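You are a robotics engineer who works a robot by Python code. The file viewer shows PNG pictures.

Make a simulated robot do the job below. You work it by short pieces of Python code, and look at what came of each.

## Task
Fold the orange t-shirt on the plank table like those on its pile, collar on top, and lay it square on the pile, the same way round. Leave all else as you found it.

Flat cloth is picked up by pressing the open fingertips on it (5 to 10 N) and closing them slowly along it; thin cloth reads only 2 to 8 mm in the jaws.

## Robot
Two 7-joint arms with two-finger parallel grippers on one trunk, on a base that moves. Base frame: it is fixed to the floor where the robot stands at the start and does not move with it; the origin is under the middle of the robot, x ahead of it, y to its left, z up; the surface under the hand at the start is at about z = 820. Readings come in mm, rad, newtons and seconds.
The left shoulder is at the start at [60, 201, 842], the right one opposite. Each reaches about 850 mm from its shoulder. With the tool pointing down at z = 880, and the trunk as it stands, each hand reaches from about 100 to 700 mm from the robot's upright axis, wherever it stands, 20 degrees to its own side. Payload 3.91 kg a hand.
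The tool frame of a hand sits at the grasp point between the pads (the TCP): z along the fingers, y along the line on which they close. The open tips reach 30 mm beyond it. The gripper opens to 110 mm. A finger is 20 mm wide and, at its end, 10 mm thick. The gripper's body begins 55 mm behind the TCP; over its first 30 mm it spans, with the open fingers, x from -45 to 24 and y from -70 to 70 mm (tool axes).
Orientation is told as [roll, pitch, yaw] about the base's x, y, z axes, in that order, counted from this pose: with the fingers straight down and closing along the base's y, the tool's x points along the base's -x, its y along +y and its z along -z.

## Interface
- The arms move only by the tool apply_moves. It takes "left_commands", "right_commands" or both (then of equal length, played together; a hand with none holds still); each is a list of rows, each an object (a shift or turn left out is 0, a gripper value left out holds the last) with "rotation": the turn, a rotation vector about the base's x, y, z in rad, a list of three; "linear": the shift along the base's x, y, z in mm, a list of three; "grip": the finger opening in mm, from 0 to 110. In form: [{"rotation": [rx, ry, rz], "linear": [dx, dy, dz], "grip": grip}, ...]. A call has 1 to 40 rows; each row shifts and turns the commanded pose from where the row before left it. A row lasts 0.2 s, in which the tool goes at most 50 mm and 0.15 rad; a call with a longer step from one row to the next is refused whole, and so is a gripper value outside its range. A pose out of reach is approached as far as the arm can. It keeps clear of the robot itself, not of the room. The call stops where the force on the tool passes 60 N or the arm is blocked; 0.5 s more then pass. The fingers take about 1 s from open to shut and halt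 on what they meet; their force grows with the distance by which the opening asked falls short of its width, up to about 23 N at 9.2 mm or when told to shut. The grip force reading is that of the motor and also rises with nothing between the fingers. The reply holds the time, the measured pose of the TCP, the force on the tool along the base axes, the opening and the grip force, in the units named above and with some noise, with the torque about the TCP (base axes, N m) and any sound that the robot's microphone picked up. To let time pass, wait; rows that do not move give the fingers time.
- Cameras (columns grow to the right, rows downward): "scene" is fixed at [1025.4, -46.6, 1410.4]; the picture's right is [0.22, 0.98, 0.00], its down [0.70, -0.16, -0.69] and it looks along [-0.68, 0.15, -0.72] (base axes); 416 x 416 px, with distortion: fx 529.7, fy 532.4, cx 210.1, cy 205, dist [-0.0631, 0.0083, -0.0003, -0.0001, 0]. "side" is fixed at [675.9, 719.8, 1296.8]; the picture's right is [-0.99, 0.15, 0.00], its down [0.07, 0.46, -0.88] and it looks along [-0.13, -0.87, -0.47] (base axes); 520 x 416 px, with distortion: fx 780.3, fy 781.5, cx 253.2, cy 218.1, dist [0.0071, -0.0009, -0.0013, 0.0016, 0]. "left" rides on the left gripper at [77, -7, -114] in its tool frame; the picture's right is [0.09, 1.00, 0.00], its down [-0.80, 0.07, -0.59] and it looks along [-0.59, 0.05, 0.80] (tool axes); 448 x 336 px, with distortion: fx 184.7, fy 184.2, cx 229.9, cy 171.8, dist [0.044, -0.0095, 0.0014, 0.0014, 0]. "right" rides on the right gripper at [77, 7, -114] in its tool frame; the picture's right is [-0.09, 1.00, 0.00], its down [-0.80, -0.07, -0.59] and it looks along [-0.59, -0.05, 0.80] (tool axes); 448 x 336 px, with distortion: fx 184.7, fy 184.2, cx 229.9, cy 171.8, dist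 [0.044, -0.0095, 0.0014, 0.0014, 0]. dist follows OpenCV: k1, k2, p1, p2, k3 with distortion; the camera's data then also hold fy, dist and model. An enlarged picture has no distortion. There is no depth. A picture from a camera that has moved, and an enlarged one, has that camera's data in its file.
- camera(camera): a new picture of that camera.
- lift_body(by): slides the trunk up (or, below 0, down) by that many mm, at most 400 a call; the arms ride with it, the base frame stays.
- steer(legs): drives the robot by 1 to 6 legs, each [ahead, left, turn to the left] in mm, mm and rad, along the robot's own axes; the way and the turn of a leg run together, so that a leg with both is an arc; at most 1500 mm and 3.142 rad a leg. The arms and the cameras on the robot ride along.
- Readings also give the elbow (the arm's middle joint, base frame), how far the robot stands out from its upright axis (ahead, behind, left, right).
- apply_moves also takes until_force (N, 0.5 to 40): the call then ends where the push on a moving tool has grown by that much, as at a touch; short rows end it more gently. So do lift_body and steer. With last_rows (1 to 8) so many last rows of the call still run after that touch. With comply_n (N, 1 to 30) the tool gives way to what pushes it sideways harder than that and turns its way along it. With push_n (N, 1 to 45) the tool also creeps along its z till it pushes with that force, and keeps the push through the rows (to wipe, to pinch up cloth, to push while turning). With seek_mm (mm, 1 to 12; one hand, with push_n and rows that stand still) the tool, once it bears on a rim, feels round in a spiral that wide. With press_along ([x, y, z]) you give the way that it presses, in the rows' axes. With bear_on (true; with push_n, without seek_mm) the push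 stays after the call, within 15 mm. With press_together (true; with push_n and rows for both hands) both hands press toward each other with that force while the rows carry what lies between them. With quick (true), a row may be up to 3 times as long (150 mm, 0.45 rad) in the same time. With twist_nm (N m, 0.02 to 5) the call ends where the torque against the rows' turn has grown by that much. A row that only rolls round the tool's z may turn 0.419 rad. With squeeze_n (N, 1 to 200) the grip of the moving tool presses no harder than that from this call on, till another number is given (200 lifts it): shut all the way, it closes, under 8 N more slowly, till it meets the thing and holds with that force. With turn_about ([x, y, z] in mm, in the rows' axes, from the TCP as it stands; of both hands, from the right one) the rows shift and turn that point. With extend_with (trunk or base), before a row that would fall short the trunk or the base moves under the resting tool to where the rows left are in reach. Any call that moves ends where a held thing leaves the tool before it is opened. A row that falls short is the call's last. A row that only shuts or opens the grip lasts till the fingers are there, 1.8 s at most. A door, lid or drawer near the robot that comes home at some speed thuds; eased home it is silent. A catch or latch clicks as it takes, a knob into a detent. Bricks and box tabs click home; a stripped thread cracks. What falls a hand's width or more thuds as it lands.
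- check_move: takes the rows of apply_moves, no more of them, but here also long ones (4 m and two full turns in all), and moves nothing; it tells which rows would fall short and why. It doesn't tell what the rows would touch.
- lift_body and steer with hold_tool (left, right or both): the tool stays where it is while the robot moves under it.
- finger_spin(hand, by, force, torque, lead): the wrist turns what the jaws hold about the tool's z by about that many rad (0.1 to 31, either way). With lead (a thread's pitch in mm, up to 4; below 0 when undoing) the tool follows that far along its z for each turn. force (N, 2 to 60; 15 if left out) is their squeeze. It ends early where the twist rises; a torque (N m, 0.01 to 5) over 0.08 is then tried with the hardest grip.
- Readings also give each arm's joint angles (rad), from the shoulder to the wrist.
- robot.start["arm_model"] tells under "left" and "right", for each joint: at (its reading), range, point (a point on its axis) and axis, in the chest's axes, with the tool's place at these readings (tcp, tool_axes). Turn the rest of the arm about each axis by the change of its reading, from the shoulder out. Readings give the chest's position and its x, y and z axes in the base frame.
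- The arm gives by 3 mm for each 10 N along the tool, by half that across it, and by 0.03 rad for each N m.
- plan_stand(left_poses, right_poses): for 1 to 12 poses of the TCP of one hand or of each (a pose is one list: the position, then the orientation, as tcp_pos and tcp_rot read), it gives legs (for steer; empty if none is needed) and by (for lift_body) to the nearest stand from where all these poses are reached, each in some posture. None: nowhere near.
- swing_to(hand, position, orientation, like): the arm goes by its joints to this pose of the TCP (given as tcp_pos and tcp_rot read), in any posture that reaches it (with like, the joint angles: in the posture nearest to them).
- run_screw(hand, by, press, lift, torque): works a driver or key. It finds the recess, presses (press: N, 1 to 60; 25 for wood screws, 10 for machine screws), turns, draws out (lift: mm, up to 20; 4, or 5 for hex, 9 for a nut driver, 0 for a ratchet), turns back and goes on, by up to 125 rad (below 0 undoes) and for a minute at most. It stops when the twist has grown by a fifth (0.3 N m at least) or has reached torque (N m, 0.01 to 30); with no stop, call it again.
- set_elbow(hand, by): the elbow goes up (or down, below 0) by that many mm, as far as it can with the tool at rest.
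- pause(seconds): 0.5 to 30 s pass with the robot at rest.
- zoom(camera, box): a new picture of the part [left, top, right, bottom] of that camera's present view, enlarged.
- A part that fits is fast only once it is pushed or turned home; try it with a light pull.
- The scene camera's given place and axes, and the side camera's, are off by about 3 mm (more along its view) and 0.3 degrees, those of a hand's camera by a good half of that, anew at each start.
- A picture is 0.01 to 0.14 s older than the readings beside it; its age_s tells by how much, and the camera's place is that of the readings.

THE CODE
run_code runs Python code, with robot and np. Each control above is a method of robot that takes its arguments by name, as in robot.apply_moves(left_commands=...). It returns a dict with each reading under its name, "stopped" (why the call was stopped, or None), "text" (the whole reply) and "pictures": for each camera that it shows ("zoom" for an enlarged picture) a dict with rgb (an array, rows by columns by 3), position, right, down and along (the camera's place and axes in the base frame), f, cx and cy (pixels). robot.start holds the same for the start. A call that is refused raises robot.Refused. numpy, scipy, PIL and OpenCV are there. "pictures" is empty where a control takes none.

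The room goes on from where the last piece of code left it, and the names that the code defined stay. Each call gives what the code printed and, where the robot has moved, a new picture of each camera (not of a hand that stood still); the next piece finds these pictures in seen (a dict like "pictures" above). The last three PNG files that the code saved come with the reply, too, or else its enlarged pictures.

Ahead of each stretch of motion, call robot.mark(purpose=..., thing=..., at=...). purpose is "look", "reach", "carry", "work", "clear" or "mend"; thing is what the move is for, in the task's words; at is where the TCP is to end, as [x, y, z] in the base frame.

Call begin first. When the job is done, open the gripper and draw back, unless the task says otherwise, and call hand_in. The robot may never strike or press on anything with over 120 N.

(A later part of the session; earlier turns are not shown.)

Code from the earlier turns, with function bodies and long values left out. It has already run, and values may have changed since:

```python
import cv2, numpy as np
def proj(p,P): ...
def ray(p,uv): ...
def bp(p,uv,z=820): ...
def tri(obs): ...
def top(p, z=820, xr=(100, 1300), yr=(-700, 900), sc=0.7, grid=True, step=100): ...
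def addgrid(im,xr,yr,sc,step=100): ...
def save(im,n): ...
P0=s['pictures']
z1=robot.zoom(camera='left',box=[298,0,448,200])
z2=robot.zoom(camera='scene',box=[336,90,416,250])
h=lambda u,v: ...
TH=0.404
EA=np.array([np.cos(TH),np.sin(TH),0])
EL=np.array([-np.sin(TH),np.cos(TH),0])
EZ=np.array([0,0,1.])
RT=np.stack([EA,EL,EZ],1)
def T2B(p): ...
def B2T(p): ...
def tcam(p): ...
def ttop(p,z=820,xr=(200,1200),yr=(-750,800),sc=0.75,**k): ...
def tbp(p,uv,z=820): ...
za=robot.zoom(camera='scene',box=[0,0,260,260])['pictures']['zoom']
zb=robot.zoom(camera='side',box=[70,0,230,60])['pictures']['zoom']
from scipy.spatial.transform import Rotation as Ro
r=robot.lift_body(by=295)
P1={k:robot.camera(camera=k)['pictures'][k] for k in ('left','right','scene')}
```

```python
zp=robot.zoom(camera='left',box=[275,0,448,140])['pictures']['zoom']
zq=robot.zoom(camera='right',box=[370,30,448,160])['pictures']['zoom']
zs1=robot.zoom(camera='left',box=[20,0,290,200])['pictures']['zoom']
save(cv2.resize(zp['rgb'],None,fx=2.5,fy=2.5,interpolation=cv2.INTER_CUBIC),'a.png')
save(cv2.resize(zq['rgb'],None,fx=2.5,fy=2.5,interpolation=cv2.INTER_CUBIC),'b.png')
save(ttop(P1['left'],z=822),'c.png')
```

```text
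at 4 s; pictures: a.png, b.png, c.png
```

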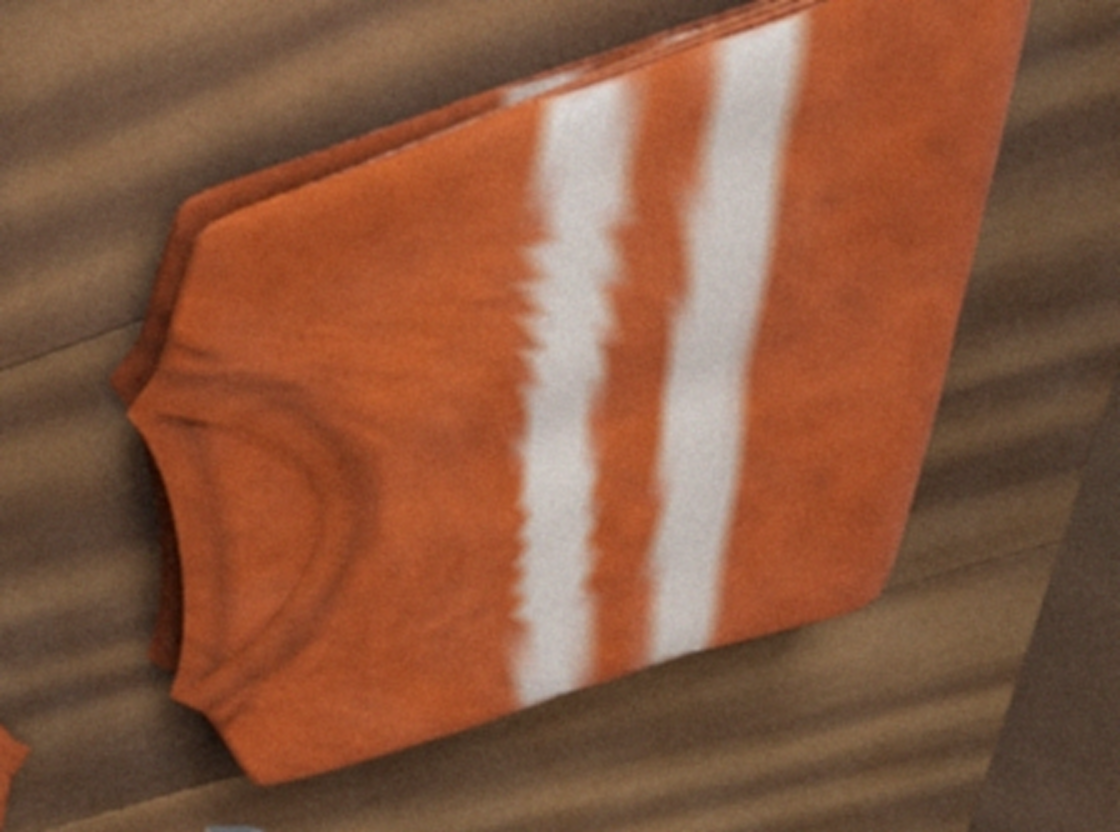

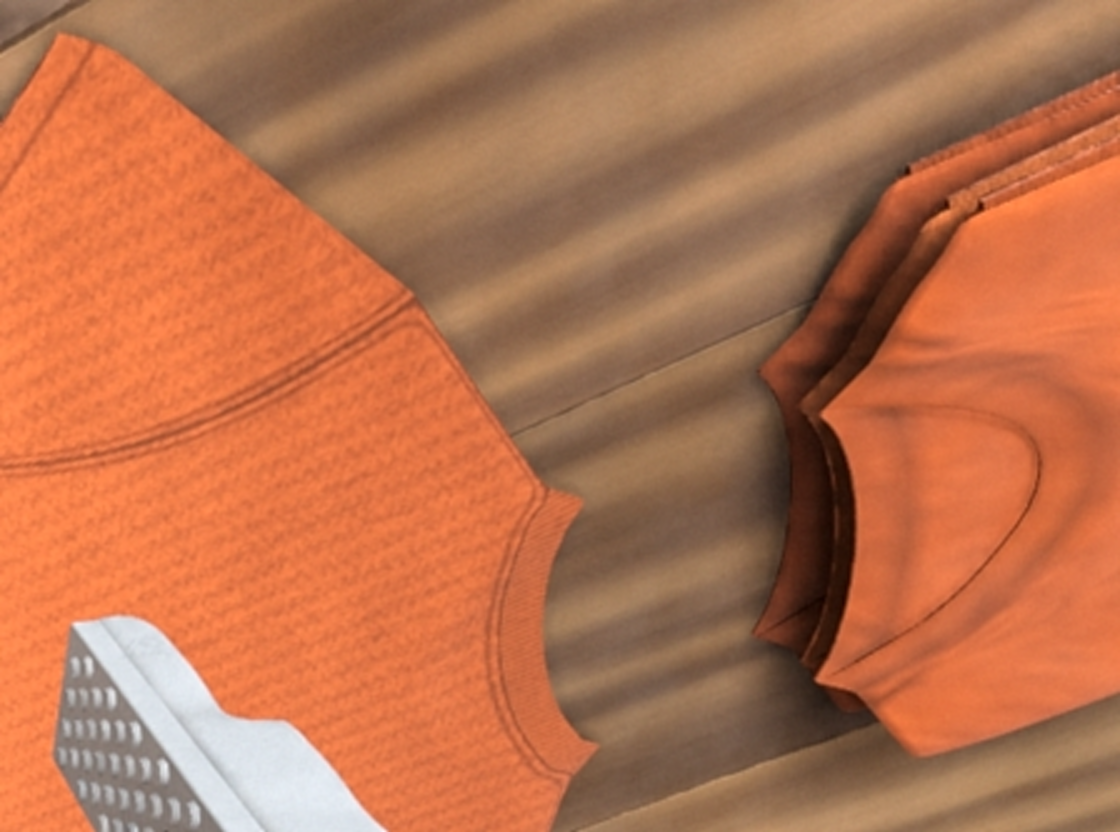

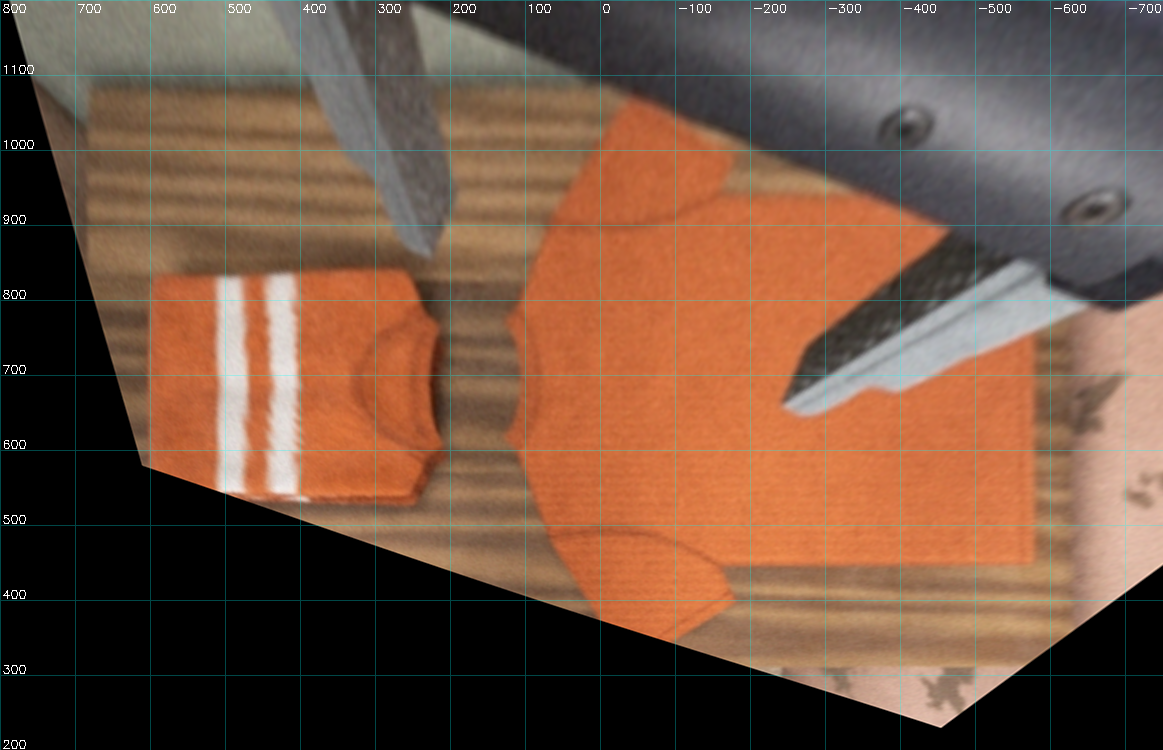

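```python
g=lambda u,v,k=2.5:((u+.5)/k-.5,(v+.5)/k-.5)
z1p=z1['pictures']['zoom']; z2p=z2['pictures']['zoom']
tp,tq=tcam(zp),tcam(zq)
for n,a,b in [('top collar near',(128,414),(821,416)),('top collar far',(170,696),(815,681)),('top shoulder far',(262,785),(917,757)),('top shoulder near',(200,233),(962,220)),('bottom collar near',(111,381),(759,372)),('bottom collar far',(150,660),(753,633))]:
    print(n,tri([(tp,g(*a)),(tq,g(*b))]))
print('flat collar near',tbp(zq,[g(583,500),g(600,747),g(415,292),g(58,34)],822))
for z in (845,855): print(z,tbp(zp,[g(880,597),g(1030,10),g(262,785),g(200,233),g(830,0),g(128,414),g(170,696)],z))
save(cv2.resize(zs1['rgb'],None,fx=2.5,fy=2.5,interpolation=cv2.INTER_CUBIC),'a.png')
save(ttop(zp,z=850,xr=(480,900),yr=(150,680),sc=2,step=50),'b.png')
save(ttop(P1['right'],z=822),'c.png')
```

```text
top collar near (array([603. , 202.1, 860.1]), [array([-1. ,  1.8]), array([ 1.5, -2. ])])
top collar far (array([750.6, 205.3, 857.9]), [array([-0.6,  1. ]), array([ 0.8, -1.2])])
top shoulder far (array([816.8, 247.4, 866.2]), [array([-0.7,  1.1]), array([ 0.9, -1.3])])
top shoulder near (array([539. , 241.4, 868.7]), [array([-0.3,  0.5]), array([ 0.4, -0.6])])
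bottom collar near (array([594. , 204.5, 819.9]), [array([-0.9,  1.6]), array([ 1.3, -1.8])])
bottom collar far (array([744.9, 206.6, 813.6]), [array([-0.3,  0.5]), array([ 0.4, -0.7])])
flat collar near [[620.6 126.8 822. ]
 [775.1 126.5 822. ]
 [484.2  67.  822. ]
 [318.  -45.7 822. ]]
845 [[818.8 579.6 845. ]
 [571.1 583.5 845. ]
 [827.4 254.6 845. ]
 [541.3 248.2 845. ]
 [541.9 504.1 845. ]
 [604.7 206.7 845. ]
 [755.3 209.  845. ]]
855 [[813.2 571.6 855. ]
 [569.5 575.4 855. ]
 [821.7 251.7 855. ]
 [540.2 245.5 855. ]
 [540.7 497.2 855. ]
 [602.5 204.6 855. ]
 [750.7 206.9 855. ]]
at 4 s; pictures: a.png, b.png, c.png
```

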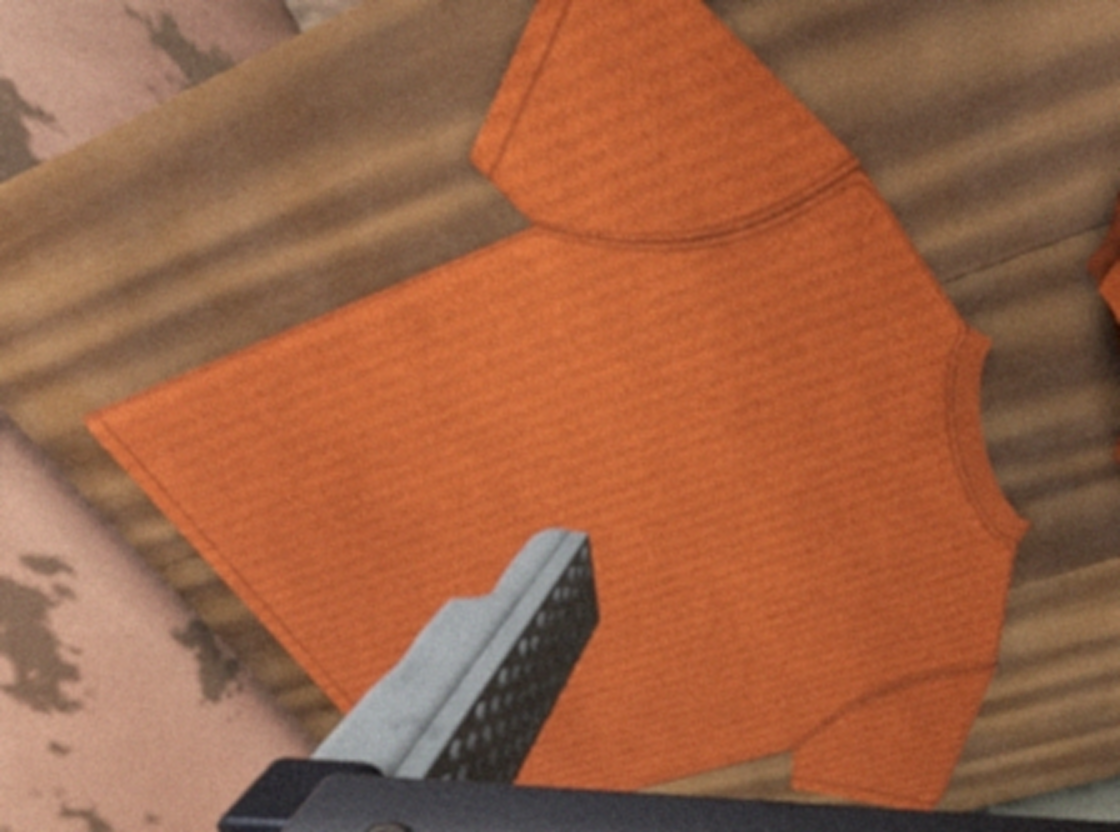

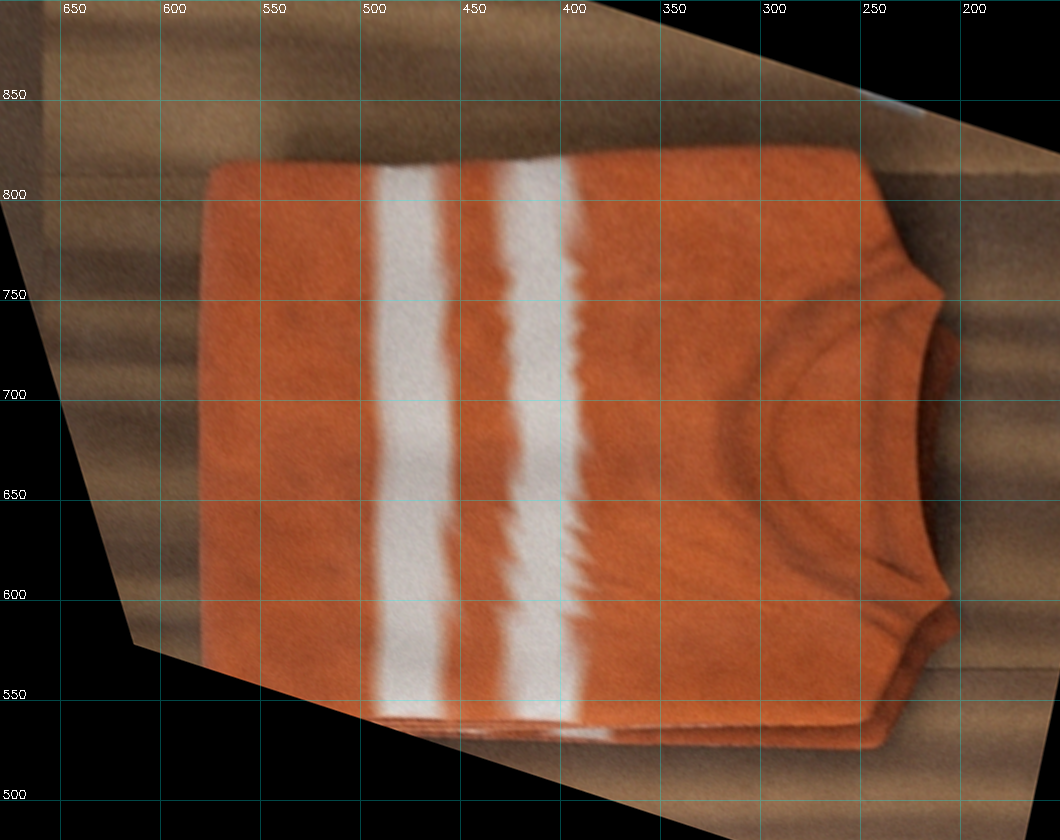

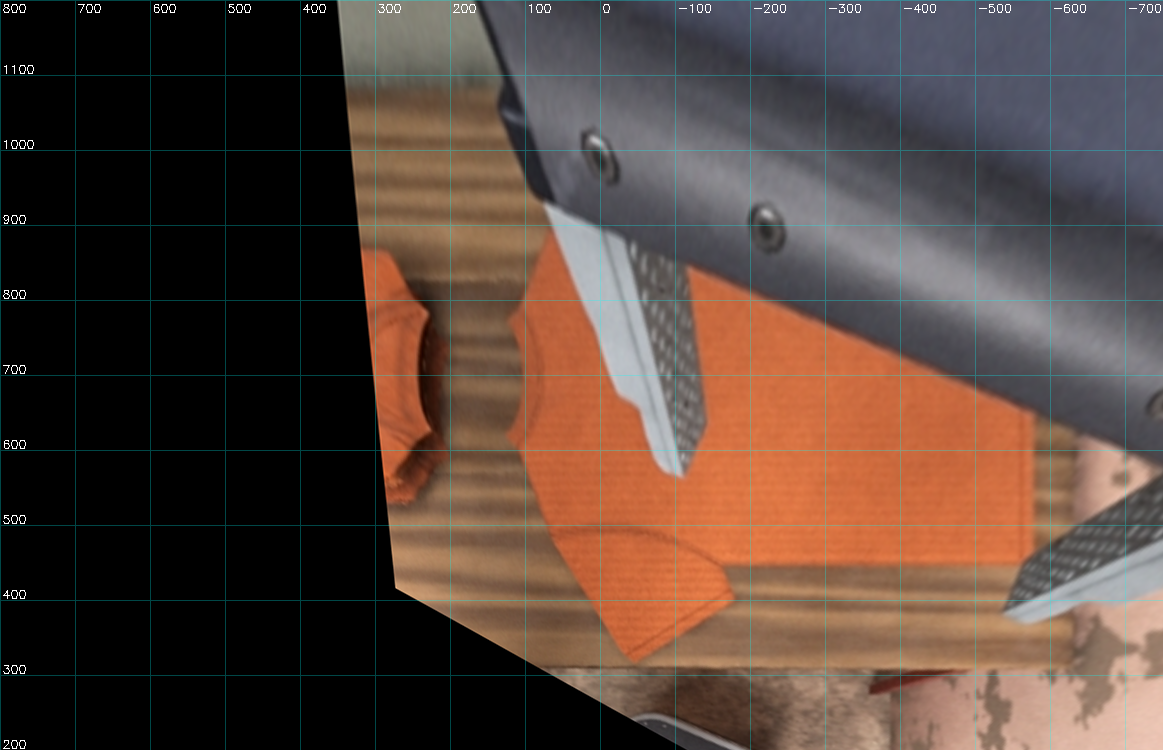

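```python
za2=robot.zoom(camera='scene',box=[0,0,260,260])['pictures']['zoom']
save(cv2.resize(za2['rgb'],None,fx=2,fy=2,interpolation=cv2.INTER_CUBIC),'a.png')
zr=robot.zoom(camera='right',box=[130,0,330,150])['pictures']['zoom']
save(cv2.resize(zr['rgb'],None,fx=2,fy=2,interpolation=cv2.INTER_CUBIC),'b.png')
```

```text
at 4 s; pictures: a.png, b.png
```

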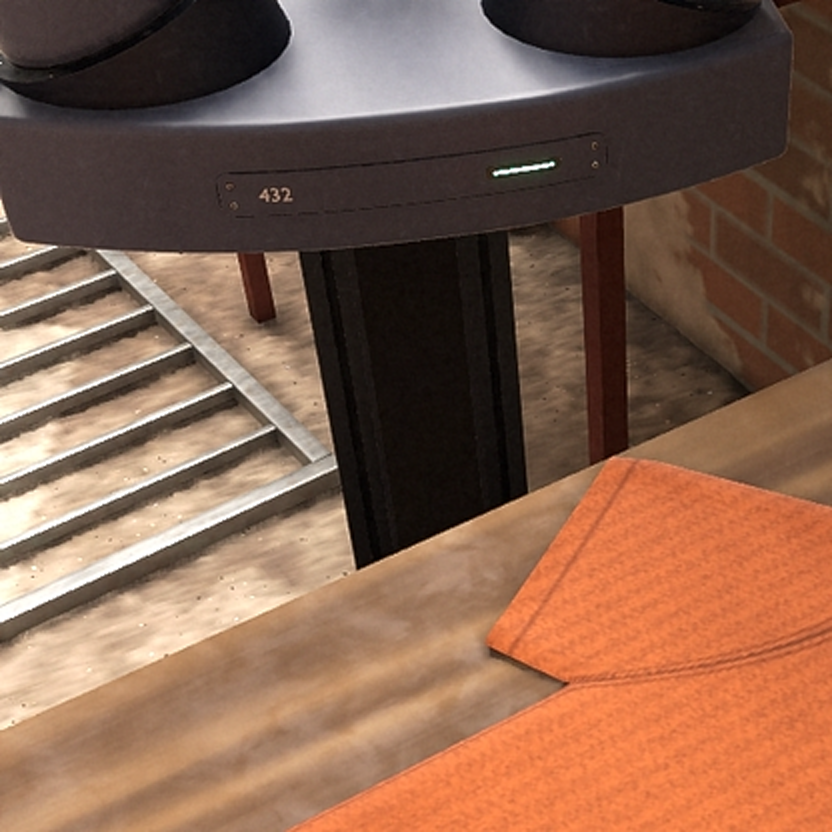

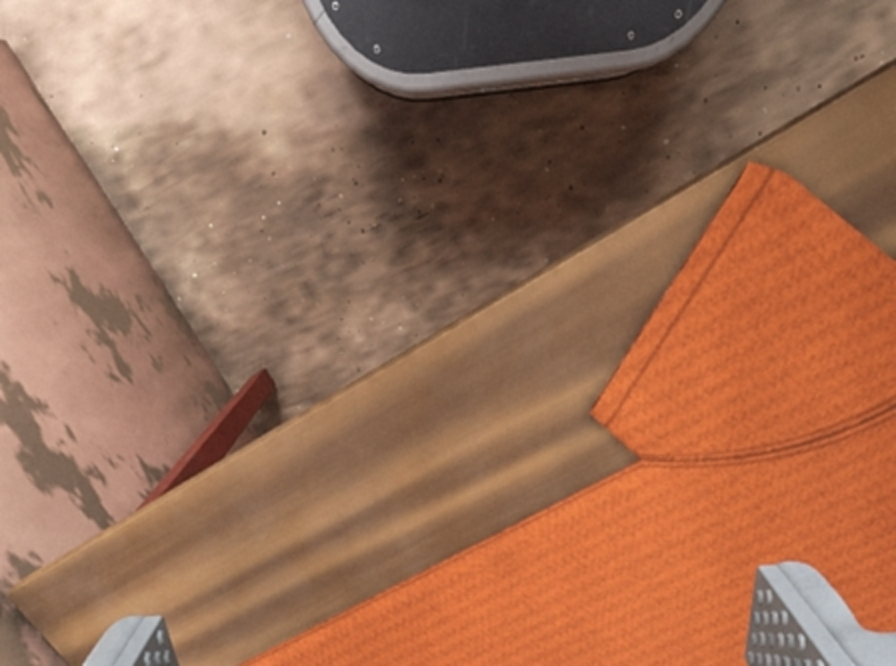

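```python
zaS=dict(za); zaS['position']=za['position']+np.array([0.5,0.1,294.4])
print('panel screw',tri([(zaS,h(312,577)),(za2,h(229,187))]))
print('bottom corner',tri([(zaS,h(138,608)),(za2,h(22,241))]))
for z in (890,895,900,905): print(z,bp(za2,[h(22,241),h(300,252),h(410,243),h(600,208),h(785,152)],z).tolist())
# column: vertical edges, assume symmetric about y=0
for x in (-40,-60,-80,-100,-120):
    d=ray(za2,[h(300,253),h(357,568),h(508,232),h(527,493)]); t=(x-za2['position'][0])/d[:,0]; print(x,(za2['position']+d*t[:,None]).round().tolist())
print('base',bp(zr,[h(410,98),h(620,76),h(305,0),h(725,0)],150))
print('leg',tbp(zr,[h(268,372)],0), 'wall',tbp(zr,[h(5,45),h(225,380)],0))
```

```text
panel screw (array([ 172.6, -105.1,  930.1]), [array([ 0.2, -0. ]), array([-0.2,  0. ])])
bottom corner (array([ 130.1, -228.9,  887. ]), [array([ 0.6, -0.1]), array([-0.7,  0.2])])
890 [[135.1, -227.1, 890.0], [181.3, -73.3, 890.0], [185.7, -11.6, 890.0], [172.8, 101.0, 890.0], [134.7, 223.4, 890.0]]
895 [[143.6, -225.4, 895.0], [189.4, -73.0, 895.0], [193.7, -11.9, 895.0], [181.0, 99.6, 895.0], [143.2, 220.9, 895.0]]
900 [[152.2, -223.6, 900.0], [197.5, -72.8, 900.0], [201.8, -12.3, 900.0], [189.2, 98.1, 900.0], [151.8, 218.3, 900.0]]
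905 [[160.7, -221.9, 905.0], [205.6, -72.5, 905.0], [209.9, -12.6, 905.0], [197.4, 96.7, 905.0], [160.3, 215.7, 905.0]]
-40 [[-40.0, -80.0, 753.0], [-40.0, -82.0, 446.0], [-40.0, 69.0, 749.0], [-40.0, 67.0, 501.0]]
-60 [[-60.0, -81.0, 740.0], [-60.0, -82.0, 428.0], [-60.0, 71.0, 737.0], [-60.0, 69.0, 484.0]]
-80 [[-80.0, -82.0, 728.0], [-80.0, -83.0, 409.0], [-80.0, 74.0, 725.0], [-80.0, 71.0, 467.0]]
-100 [[-100.0, -82.0, 716.0], [-100.0, -84.0, 391.0], [-100.0, 76.0, 712.0], [-100.0, 74.0, 450.0]]
-120 [[-120.0, -83.0, 703.0], [-120.0, -84.0, 373.0], [-120.0, 78.0, 700.0], [-120.0, 76.0, 433.0]]
base [[ 236.8 -132.   150. ]
 [ 238.6  116.2  150. ]
 [ 140.1 -239.9  150. ]
 [ 182.3  232.   150. ]]
leg [[ 345.3 -580.4    0. ]] wall [[-136.  -651.1    0. ]
 [ 322.8 -646.9    0. ]]
at 4 s; pictures: none, as the robot has not moved
```

```python
AM=robot.start['arm_model']
R0=np.diag([-1.,1,-1])
def fk(hand,q):
    m=AM[hand]; R=np.eye(3); t=np.zeros(3); pts=[];axs=[]
    for i in range(7):
        p=np.array(m['point'][i]); a=np.array(m['axis'][i]); a=a/np.linalg.norm(a)
        pts.append(R@p+t); axs.append(R@a)
        Ri=Ro.from_rotvec(a*(q[i]-m['at'][i])).as_matrix()
        t=R@(p-Ri@p)+t; R=R@Ri
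    return R@np.array(m['tcp'])+t, R@np.array(m['tool_axes']).T, np.array(pts), np.array(axs)
def ik(hand,q,p,R,it=60):
    q=np.array(q,float); rg=np.array(AM[hand]['range'])
    for _ in range(it):
        P,Rc,pts,axs=fk(hand,q)
        e=np.r_[(p-P)/1000,0.3*Ro.from_matrix(R@Rc.T).as_rotvec()]
        if np.linalg.norm(e)<2e-4: break
        J=np.vstack([np.cross(axs,(P-pts)/1000).T,0.3*axs.T])
        w=np.ones(7)
        for k in range(3):
            Jw=J*w; dq=w*(Jw.T@np.linalg.solve(Jw@Jw.T+1e-4*np.eye(6),e))
            hit=((q+dq<rg[:,0]+.02)&(dq<0))|((q+dq>rg[:,1]-.02)&(dq>0))
            if not hit.any(): break
            w[hit]=0
        q=np.clip(q+dq*min(1,0.2/max(abs(dq).max(),1e-9)),rg[:,0]+.01,rg[:,1]-.01)
    P,Rc,pts,axs=fk(hand,q)
    return q,np.linalg.norm(p-P),np.linalg.norm(Ro.from_matrix(R@Rc.T).as_rotvec()),pts
def ORI(yaw=0,pitch=0,roll=0):
    # table frame, degrees: yaw first, then tilts about the table's a (roll) and l (pitch) axes
    return Ro.from_euler('y',pitch,degrees=True).as_matrix()@Ro.from_euler('x',roll,degrees=True).as_matrix()@Ro.from_euler('z',yaw,degrees=True).as_matrix()@R0
def tcp_of(tip,R): return np.array(tip,float)-30*R[:,2]
def sim(hand,stand,poses,q=None,hz=1137,pr=True):
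    Rs=Ro.from_euler('z',stand[2],degrees=True).as_matrix(); o=np.array([stand[0],stand[1],hz])
    q=r[hand+'_joint angles'] if q is None else q
    for tip,R in poses:
        q,ep,er,pts=ik(hand,q,Rs.T@(tcp_of(tip,R)-o),Rs.T@R,150)
        if pr: print(hand,np.round(tip),'err',round(ep,1),round(er,2),'elbow',(Rs@pts[3]+o).round(),'q',q.round(2))
    return q
qL=sim('left',(20,-130,0),[((365,-64,900),ORI(0,-25)),((365,-64,822),ORI(0,-25)),((600,-64,980),ORI(0,5))])
qR=sim('right',(20,-130,0),[((463,-535,900),ORI(0,-25)),((463,-535,822),ORI(0,-25)),((575,-510,900),ORI(0,5))])
qL=sim('left',(300,-130,0),[((600,-64,980),ORI(0,5)),((750,-64,835),ORI(0,45)),((1027,-64,822),ORI(0,-15)),((643,-64,835),ORI(0,-15))],qL)
qR=sim('right',(300,-130,0),[((575,-510,900),ORI(0,5)),((650,-510,835),ORI(0,45)),((928,-535,822),ORI(0,0)),((742,-510,835),ORI(0,-45))],qR)
print(robot.check_move(right_commands=[{'linear':[0,-200,-300]}]))
```

```text
left [365 -64 900] err 252.7 0.57 elbow [ 403.  -15. 1101.] q [-0.21  1.76  1.36  0.8  -1.91  1.9   1.1 ]
left [365 -64 822] err 240.5 0.56 elbow [ 379.  -17. 1010.] q [-0.13  2.03  1.43  0.8  -2.23  1.8   1.14]
left [600 -64 980] err 0.0 0.0 elbow [ 408.  145. 1122.] q [ 0.22  1.54  1.6   1.04 -1.74  1.93  0.8 ]
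right [ 463 -535  900] err 0.0 0.0 elbow [ 209. -523. 1383.] q [ 0.63  0.5   0.03  2.   -0.28  0.09 -0.42]
right [ 463 -535  822] err 0.1 0.0 elbow [ 256. -547. 1328.] q [ 0.66  0.73 -0.02  1.95 -0.31 -0.09 -0.43]
right [ 575 -510  900] err 0.0 0.0 elbow [ 345. -448. 1310.] q [ 0.19  0.93 -0.25  1.14 -0.18  1.06 -0.23]
left [600 -64 980] err 0.0 0.0 elbow [ 611.  240. 1286.] q [ 0.4   0.95  1.23  2.17 -1.09  1.34  1.52]
left [750 -64 835] err 0.0 0.0 elbow [ 690.  127. 1100.] q [ 0.2   1.62  0.9   0.87 -0.95  1.87  0.69]
left [1027  -64  822] err 0.0 0.0 elbow [ 696.   75. 1120.] q [ 0.03  1.62  0.84  0.52 -1.39  1.11  0.52]
left [643 -64 835] err 246.1 0.56 elbow [ 677.  -35. 1097.] q [-0.26  1.79  0.81  0.52 -1.32  1.63  0.86]
right [ 575 -510  900] err 0.0 0.0 elbow [ 479. -470. 1421.] q [ 0.26  0.38 -0.41  2.2  -0.4   0.49 -0.28]
right [ 650 -510  835] err 0.0 0.0 elbow [ 651. -449. 1259.] q [ 0.23  1.1  -0.35  1.34 -0.28  1.36 -0.2 ]
right [ 928 -535  822] err 0.2 0.0 elbow [ 665. -458. 1206.] q [ 0.3   1.25 -0.2   0.71 -0.16  1.07 -0.28]
right [ 742 -510  835] err 218.1 0.48 elbow [ 491. -631. 1054.] q [ 1.17  1.5   1.1   0.71 -0.65  0.97 -1.03]
{'stopped': None, 'text': 'every row is in reach', 'every row is in reach': '', 'pictures': {}}
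at 4 s; pictures: scene, side
```

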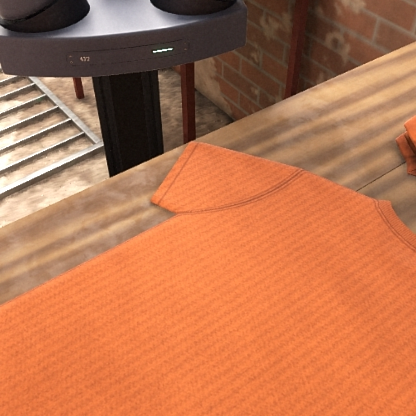

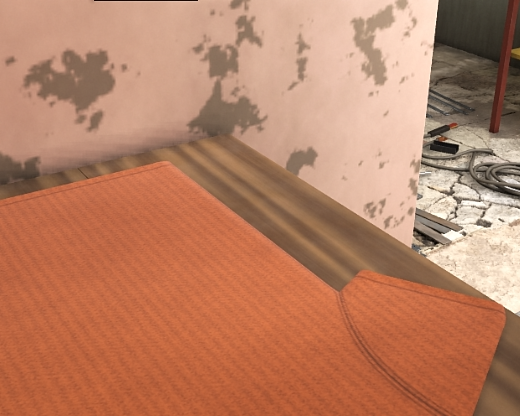

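```python
from scipy.spatial.transform import Slerp
def ik(hand,q,p,R,it=60):
    q=np.array(q,float); rg=np.array(AM[hand]['range'])
    for _ in range(it):
        P,Rc,pts,axs=fk(hand,q)
        e=np.r_[(p-P)/1000,0.3*Ro.from_matrix(R@Rc.T).as_rotvec()]
        n=np.linalg.norm(e)
        if n<2e-4: break
        e*=min(1,0.015/n)
        J=np.vstack([np.cross(axs,(P-pts)/1000).T,0.3*axs.T])
        w=np.ones(7)
        for k in range(3):
            Jw=J*w; dq=w*(Jw.T@np.linalg.solve(Jw@Jw.T+2e-4*np.eye(6),e))
            hit=((q<rg[:,0]+.03)&(dq<0))|((q>rg[:,1]-.03)&(dq>0))
            if not hit.any(): break
            w[hit]=0
        q=np.clip(q+dq,rg[:,0]+.01,rg[:,1]-.01)
    P,Rc,pts,axs=fk(hand,q)
    return q,np.linalg.norm(p-P),np.linalg.norm(Ro.from_matrix(R@Rc.T).as_rotvec()),pts
for L in (-130,-90):
    print(L)
    qL=sim('left',(20,L,0),[((365,-64,900),ORI(0,-25)),((365,-64,822),ORI(0,-25)),((600,-64,980),ORI(0,5))])
    qR=sim('right',(20,L,0),[((463,-535,900),ORI(0,-25)),((463,-535,822),ORI(0,-25)),((575,-510,900),ORI(0,5))])
    qL=sim('left',(300,L,0),[((600,-64,980),ORI(0,5)),((750,-64,835),ORI(0,45)),((1027,-64,822),ORI(0,-15)),((643,-64,835),ORI(0,-15))],qL)
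    qR=sim('right',(300,L,0),[((575,-510,900),ORI(0,5)),((650,-510,835),ORI(0,45)),((928,-535,822),ORI(0,0)),((742,-510,835),ORI(0,-45))],qR)
```

```text
-130
left [365 -64 900] err 0.0 0.0 elbow [ 258.    7. 1417.] q [-0.71  0.78 -0.16  2.42 -2.07  0.47  2.61]
left [365 -64 822] err 0.0 0.0 elbow [ 340.  -13. 1334.] q [-0.51  1.09 -0.05  2.35 -2.4   0.7   2.89]
left [600 -64 980] err 0.0 0.0 elbow [ 321. -110. 1288.] q [-0.74  1.33 -1.22  1.04 -2.32 -1.42  2.99]
right [ 463 -535  900] err 0.0 0.0 elbow [ 209. -523. 1384.] q [ 0.63  0.5   0.02  2.   -0.25  0.09 -0.44]
right [ 463 -535  822] err 0.0 0.0 elbow [ 256. -548. 1327.] q [ 0.66  0.73 -0.01  1.95 -0.28 -0.09 -0.47]
right [ 575 -510  900] err 0.0 0.0 elbow [ 345. -448. 1310.] q [ 0.18  0.93 -0.25  1.14 -0.18  1.06 -0.23]
left [600 -64 980] err 0.1 0.0 elbow [ 379. -150. 1392.] q [-1.5   1.07 -1.33  2.17 -2.29 -1.05  2.82]
left [750 -64 835] err 0.0 0.0 elbow [ 645. -109. 1148.] q [-0.54  1.72 -1.17  0.87 -2.21 -1.86  2.99]
left [1027  -64  822] err 7.4 0.02 elbow [ 651.  -94. 1101.] q [-0.45  1.84 -1.74  0.63 -1.57 -1.13  2.99]
left [643 -64 835] err 0.0 0.0 elbow [ 354. -267. 1127.] q [-1.59  1.95 -1.26  2.28 -1.16 -1.17  2.36]
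right [ 575 -510  900] err 0.0 0.0 elbow [ 481. -468. 1421.] q [ 0.24  0.38 -0.44  2.2  -0.38  0.48 -0.3 ]
right [ 650 -510  835] err 0.1 0.0 elbow [ 653. -445. 1259.] q [ 0.22  1.1  -0.37  1.34 -0.26  1.35 -0.22]
right [ 928 -535  822] err 0.1 0.0 elbow [ 665. -456. 1206.] q [ 0.3   1.25 -0.22  0.71 -0.14  1.07 -0.29]
right [ 742 -510  835] err 0.0 0.0 elbow [ 507. -592. 1294.] q [ 0.91  0.8   0.15  2.14 -0.48 -0.61 -0.48]
-90
left [365 -64 900] err 0.0 0.0 elbow [ 230.   -3. 1417.] q [-0.93  0.85 -0.25  2.33 -1.88  0.37  2.58]
left [365 -64 822] err 0.0 0.0 elbow [ 310.  -26. 1342.] q [-0.71  1.13 -0.1   2.27 -2.27  0.59  2.92]
left [600 -64 980] err 0.1 0.0 elbow [ 313. -114. 1230.] q [-0.8   1.54 -1.56  0.97 -1.96 -1.6   2.98]
right [ 463 -535  900] err 0.0 0.0 elbow [ 199. -499. 1375.] q [ 0.76  0.51  0.08  1.91 -0.04  0.17 -0.74]
right [ 463 -535  822] err 0.0 0.0 elbow [ 231. -534. 1317.] q [ 0.83  0.73  0.1   1.86 -0.06  0.01 -0.79]
right [ 575 -510  900] err 0.0 0.0 elbow [ 351. -410. 1299.] q [ 0.2   0.96 -0.37  1.06 -0.06  1.09 -0.37]
left [600 -64 980] err 0.1 0.0 elbow [ 345. -200. 1268.] q [-1.61  1.52 -1.58  2.1  -1.97 -1.48  2.69]
left [750 -64 835] err 4.5 0.01 elbow [ 620. -101. 1108.] q [-0.63  1.87 -1.47  0.83 -1.88 -2.    2.99]
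left [1027  -64  822] err 17.4 0.06 elbow [ 639.  -74. 1104.] q [-0.52  1.85 -1.71  0.67 -1.57 -1.1   2.99]
left [643 -64 835] err 0.2 0.0 elbow [ 325. -225. 1134.] q [-1.68  1.93 -1.23  2.21 -1.23 -1.12  2.53]
right [ 575 -510  900] err 0.0 0.0 elbow [ 488. -432. 1416.] q [ 0.27  0.41 -0.53  2.11 -0.23  0.51 -0.54]
right [ 650 -510  835] err 0.1 0.0 elbow [ 657. -404. 1248.] q [ 0.22  1.14 -0.51  1.26 -0.19  1.37 -0.35]
right [ 928 -535  822] err 0.1 0.0 elbow [ 666. -424. 1185.] q [ 0.34  1.3  -0.33  0.57 -0.01  1.15 -0.4 ]
right [ 742 -510  835] err 0.0 0.0 elbow [ 431. -597. 1264.] q [ 1.28  0.85  0.51  2.06 -0.38 -0.4  -0.81]
at 4 s; pictures: none, as the robot has not moved
```

```python
ST={}
def upd(x):
    global r
    if 'left_tcp_pos' in x: r=x
    return x
def pose(hand):
    R=RT.T@Ro.from_euler('xyz',r[hand+'_tcp_rot']).as_matrix()@R0
    return B2T(r[hand+'_tcp_pos'])+30*R[:,2],R      # fingertip point, table frame
def stand():
    x,y,hd=r['robot x, y, heading']; p=B2T([x,y,0]); return np.array([p[0],p[1],np.degrees(hd-TH)])
def leg_to(a,l,hd=0):
    s0=stand(); th=np.radians(hd-s0[2]); d=np.array([a,l])-s0[:2]; an=np.radians(s0[2])+th/2
    v=np.array([[np.cos(an),np.sin(an)],[-np.sin(an),np.cos(an)]])@d/np.sinc(th/2/np.pi)
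    return [float(v[0]),float(v[1]),float(th)]
def rep():
    print('t',r['time'],'stopped',r['stopped'],'stand',stand().round(1),'chest z',r['chest position'][2],'out',r['stands out'])
    for hd in ('left','right'):
        p,R=pose(hd); print(hd,'tip',p.round(1),'z-axis',R[:,2].round(2),'y-axis',R[:,1].round(2),'F',B2T(r[hd+'_wrist_force']).round(1),'gap',r[hd+'_finger_gap'],'gf',r[hd+'_grasp_force'],'elbow',B2T(r[hd+'_elbow']).round(),'q',np.round(r[hd+'_joint angles'],2))
def rows_from(hand,poses,start=None):
    p0,Rp=pose(hand) if start is None else start
    c0=tcp_of(p0,Rp); out=[]
    for ps in poses:
        tip,R=ps[0],ps[1]; c=tcp_of(tip,R)
        row={'linear':[round(float(v),2) for v in T2B(c-c0)],'rotation':[round(float(v),4) for v in T2B(Ro.from_matrix(R@Rp.T).as_rotvec())]}
        if len(ps)>2 and ps[2] is not None: row['grip']=round(float(ps[2]),1)
        out.append(row); c0,Rp=c,R
    return out
from scipy.interpolate import PchipInterpolator
def path(hand,wps,n,start=None,ease=True,ts=None):
    # smooth path through waypoints (tip,R,grip) -> n poses
    p0,Rp=pose(hand) if start is None else start
    P=np.array([p0]+[w[0] for w in wps],float); Rs=Ro.from_matrix([Rp]+[w[1] for w in wps])
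    G=[r[hand+'_finger_gap']]+[(w[2] if len(w)>2 else None) for w in wps]
    if ts is None:
        d=np.maximum(np.linalg.norm(np.diff(P,axis=0),axis=1),330*(Rs[1:]*Rs[:-1].inv()).magnitude())+1e-3
        ts=np.r_[0,np.cumsum(d)]/d.sum()
    u=np.arange(1,n+1)/n
    if ease: u=0.6*u+0.4*(0.5-0.5*np.cos(np.pi*u))
    u=np.clip(u,0,1); f=PchipInterpolator(ts,P); sl=Slerp(ts,Rs)
    gi=None if any(x is None for x in G) else np.interp(u,ts,G)
    return [(f(t),sl(min(t,ts[-1])).as_matrix(),None if gi is None else float(np.clip(gi[i],0,110))) for i,t in enumerate(u)]
def cmds(L=None,Rr=None):
    k={}
    if L is not None: k['left_commands']=rows_from('left',L)
    if Rr is not None: k['right_commands']=rows_from('right',Rr)
    return k
def chk(L=None,Rr=None):
    k=cmds(L,Rr)
    for n,v in k.items(): print(n,len(v),'max step',round(max(np.linalg.norm(x['linear']) for x in v),1),round(max(np.linalg.norm(x['rotation']) for x in v),3))
    print(robot.check_move(**k)['text'])
def go(L=None,Rr=None,**kw):
    x=upd(robot.apply_moves(**cmds(L,Rr),**kw)); rep(); return x
def mark(purpose,thing,tip): robot.mark(purpose=purpose,thing=thing,at=[round(float(v)) for v in T2B(np.array(tip,float)+[0,0,30])])
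mark('reach','orange t-shirt',(365,-85,822))
upd(robot.steer(legs=[leg_to(30,-100,0)])); rep()
L=path('left',[((420,0,1080),ORI(18),80),((365,-85,880),ORI(32),55)],16)
Rr=path('right',[((450,-440,1080),ORI(0),80),((464,-535,880),ORI(0),55)],16)
chk(L,Rr)
sim('left',stand(),[x[:2] for x in L[3::4]]); sim('right',stand(),[x[:2] for x in Rr[3::4]]);
```

```text
t 6.1 stopped None stand [  30.1 -102.3    1. ] chest z 1136.7 out [520.0, 290.0, 350.0, 360.0]
left tip [ 502.6  171.8 1325.4] z-axis [-0. -0. -1.] y-axis [-0.02  1.    0.  ] F [ 0.   0.  -0.2] gap 109.9 gf 0.1 elbow [ 215.  184. 1438.] q [-0.22  0.41 -0.02  0.8  -0.36  1.98  0.06]
right tip [ 394.8 -188.7 1277.3] z-axis [-0. -0. -1.] y-axis [-0.02  1.    0.  ] F [-0.2 -0.1 -0.1] gap 109.9 gf 0.1 elbow [ 152. -379. 1460.] q [-0.53  0.2   0.14  1.41 -0.3   1.74  0.65]
left_commands 16 max step 40.6 0.043
right_commands 16 max step 40.4 0.002
every row is in reach
left [ 472.  103. 1241.] err 0.1 0.0 elbow [ 173.  186. 1452.] q [-0.3   0.28 -0.01  1.32 -0.33  1.65  0.4 ]
left [ 431.   20. 1116.] err 0.0 0.0 elbow [ 179.  173. 1454.] q [-0.41  0.31  0.01  1.76 -0.34  1.24  0.82]
left [392. -47. 982.] err 0.0 0.0 elbow [ 240.  114. 1438.] q [-0.53  0.56 -0.03  2.01 -0.41  0.79  1.25]
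left [365. -85. 880.] err 0.0 0.0 elbow [ 290.   28. 1396.] q [-0.66  0.87 -0.13  2.06 -0.45  0.45  1.54]
right [ 419. -293. 1220.] err 0.0 0.0 elbow [ 129. -406. 1457.] q [-0.33  0.11  0.01  1.59 -0.33  1.56  0.36]
right [ 445. -410. 1117.] err 0.1 0.0 elbow [ 149. -413. 1452.] q [-0.06  0.17 -0.18  1.71 -0.34  1.25  0.01]
right [ 459. -493.  991.] err 0.0 0.0 elbow [ 223. -431. 1421.] q [ 0.19  0.4  -0.27  1.73 -0.28  0.89 -0.26]
right [ 464. -535.  880.] err 0.0 0.0 elbow [ 287. -464. 1362.] q [ 0.38  0.66 -0.25  1.66 -0.23  0.66 -0.38]
at 6 s; pictures: scene, right, left, side
```

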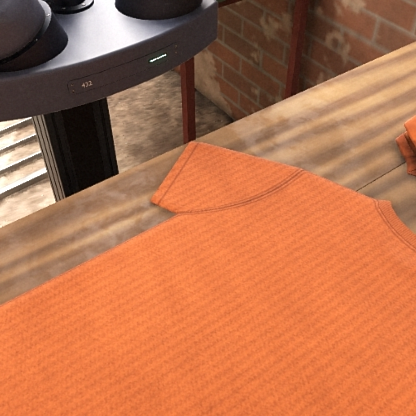

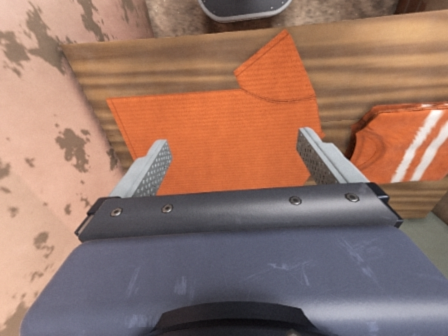

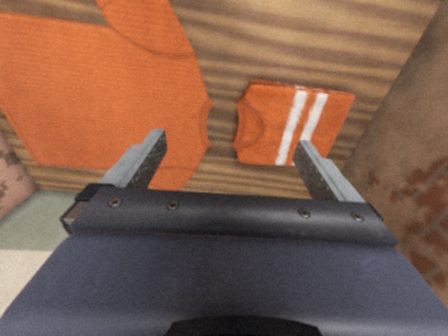

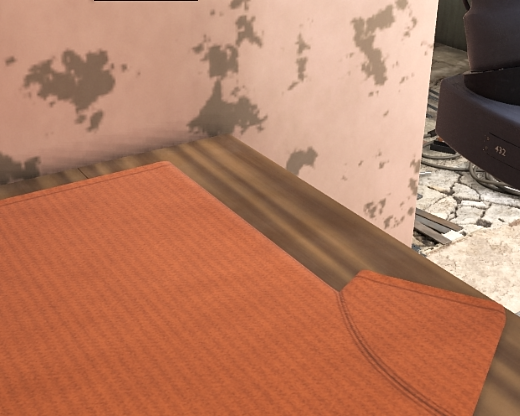

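```python
P2=dict(seen)
zp2=robot.zoom(camera='left',box=[215,60,375,180])['pictures']['zoom']
zq2=robot.zoom(camera='right',box=[330,85,448,195])['pictures']['zoom']
zs2=robot.zoom(camera='right',box=[90,15,340,200])['pictures']['zoom']
save(ttop(zp2,z=866,xr=(480,900),yr=(150,680),sc=2,step=50),'a.png')
save(cv2.resize(zq2['rgb'],None,fx=2.5,fy=2.5,interpolation=cv2.INTER_CUBIC),'b.png')
save(ttop(zs2,z=822,xr=(280,900),yr=(-680,200),sc=1.4,step=50),'c.png')
sim('left',stand(),[x[:2] for x in L[3::4]]+[((365,-85,822),ORI(32))]);
```

```text
left [ 472.  103. 1241.] err 0.1 0.0 elbow [ 173.  186. 1452.] q [-0.3   0.28 -0.01  1.32 -0.33  1.65  0.4 ]
left [ 431.   20. 1116.] err 0.0 0.0 elbow [ 179.  173. 1454.] q [-0.41  0.31  0.01  1.76 -0.34  1.24  0.82]
left [392. -47. 982.] err 0.0 0.0 elbow [ 240.  114. 1438.] q [-0.53  0.56 -0.03  2.01 -0.41  0.79  1.25]
left [365. -85. 880.] err 0.0 0.0 elbow [ 290.   28. 1396.] q [-0.66  0.87 -0.13  2.06 -0.45  0.45  1.54]
left [365 -85 822] err 0.0 0.0 elbow [ 319.   -9. 1356.] q [-0.66  1.06 -0.19  2.03 -0.49  0.29  1.58]
at 6 s; pictures: a.png, b.png, c.png
```

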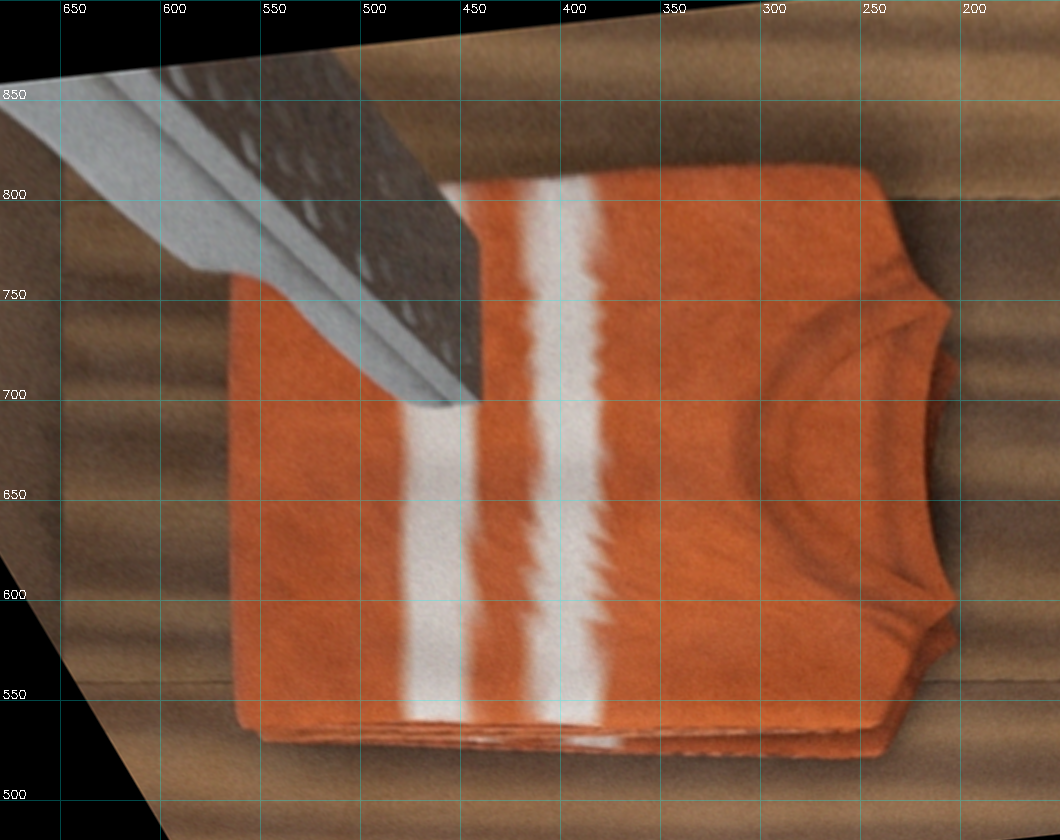

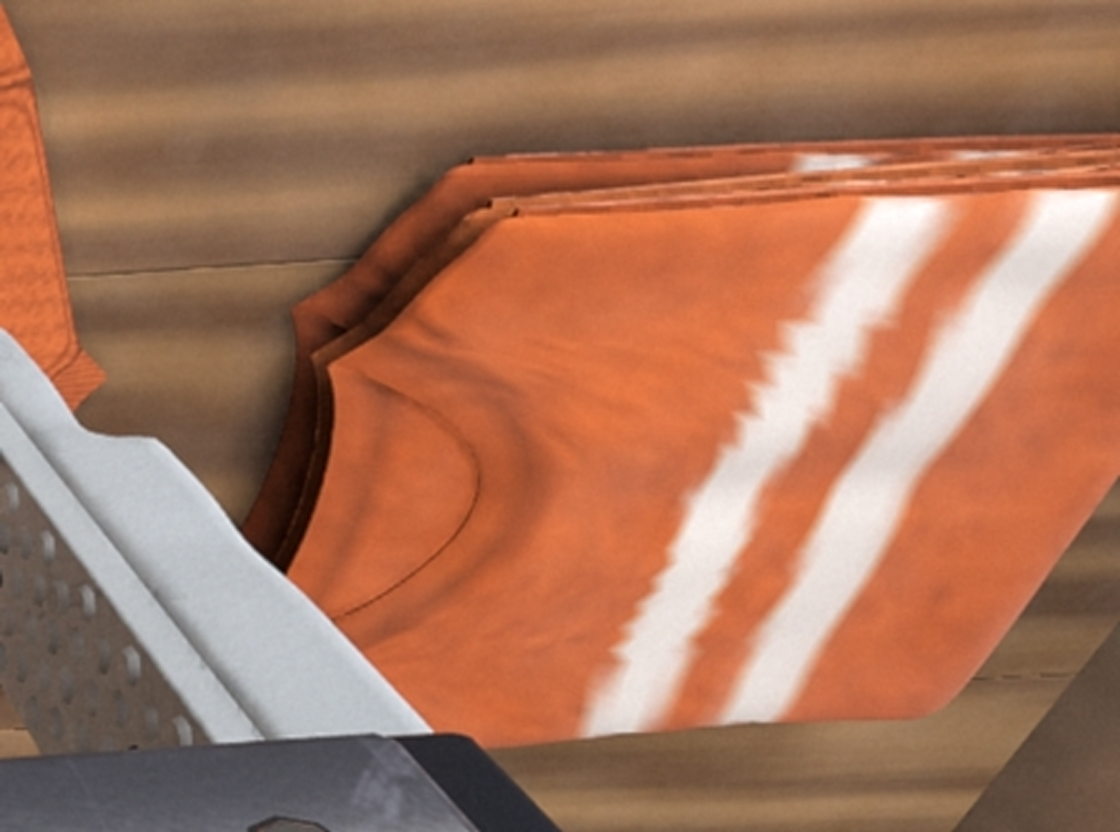

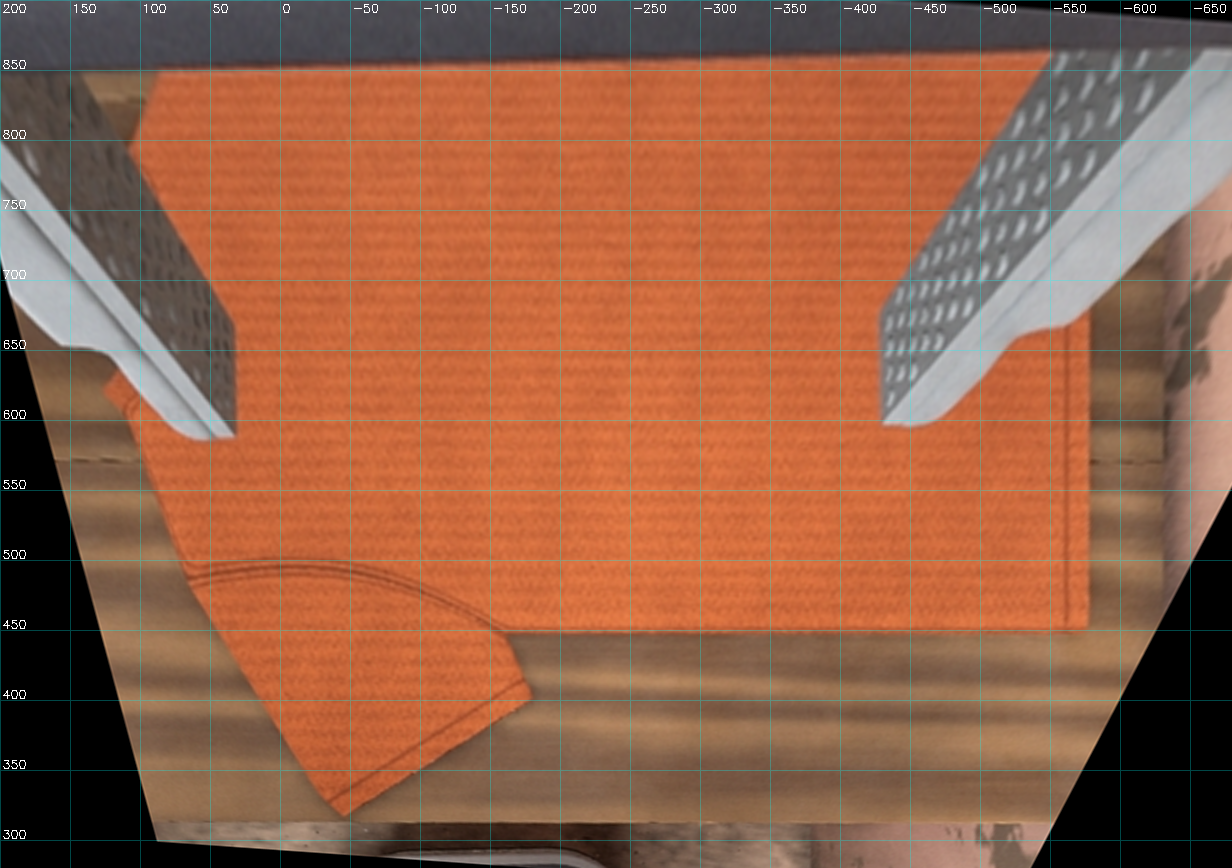

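```python
mark('reach','orange t-shirt: near sleeve and hem corner',(367,-85,845))
L=path('left',[((420,0,1080),ORI(18),80),((367,-85,845),ORI(32),55)],16)
Rr=path('right',[((450,-440,1080),ORI(0),80),((466,-530,845),ORI(0),55)],16)
go(L,Rr);
```

```text
t 10.9 stopped None stand [  30.1 -102.4    1. ] chest z 1136.7 out [480.0, 290.0, 300.0, 500.0]
left tip [365.9 -85.6 845.7] z-axis [ 0.  0. -1.] y-axis [-0.53  0.85  0.  ] F [ 0.1 -0.3 -0.3] gap 54.1 gf 0.1 elbow [ 303.    5. 1374.] q [-0.68  0.98 -0.18  2.04 -0.44  0.35  1.55]
right tip [ 464.5 -530.4  845.3] z-axis [-0.  0. -1.] y-axis [-0.  1.  0.] F [ 0.1 -0.1 -0.2] gap 54.1 gf 0.1 elbow [ 302. -466. 1342.] q [ 0.41  0.73 -0.25  1.66 -0.23  0.58 -0.38]
at 11 s; pictures: scene, right, left, side
```

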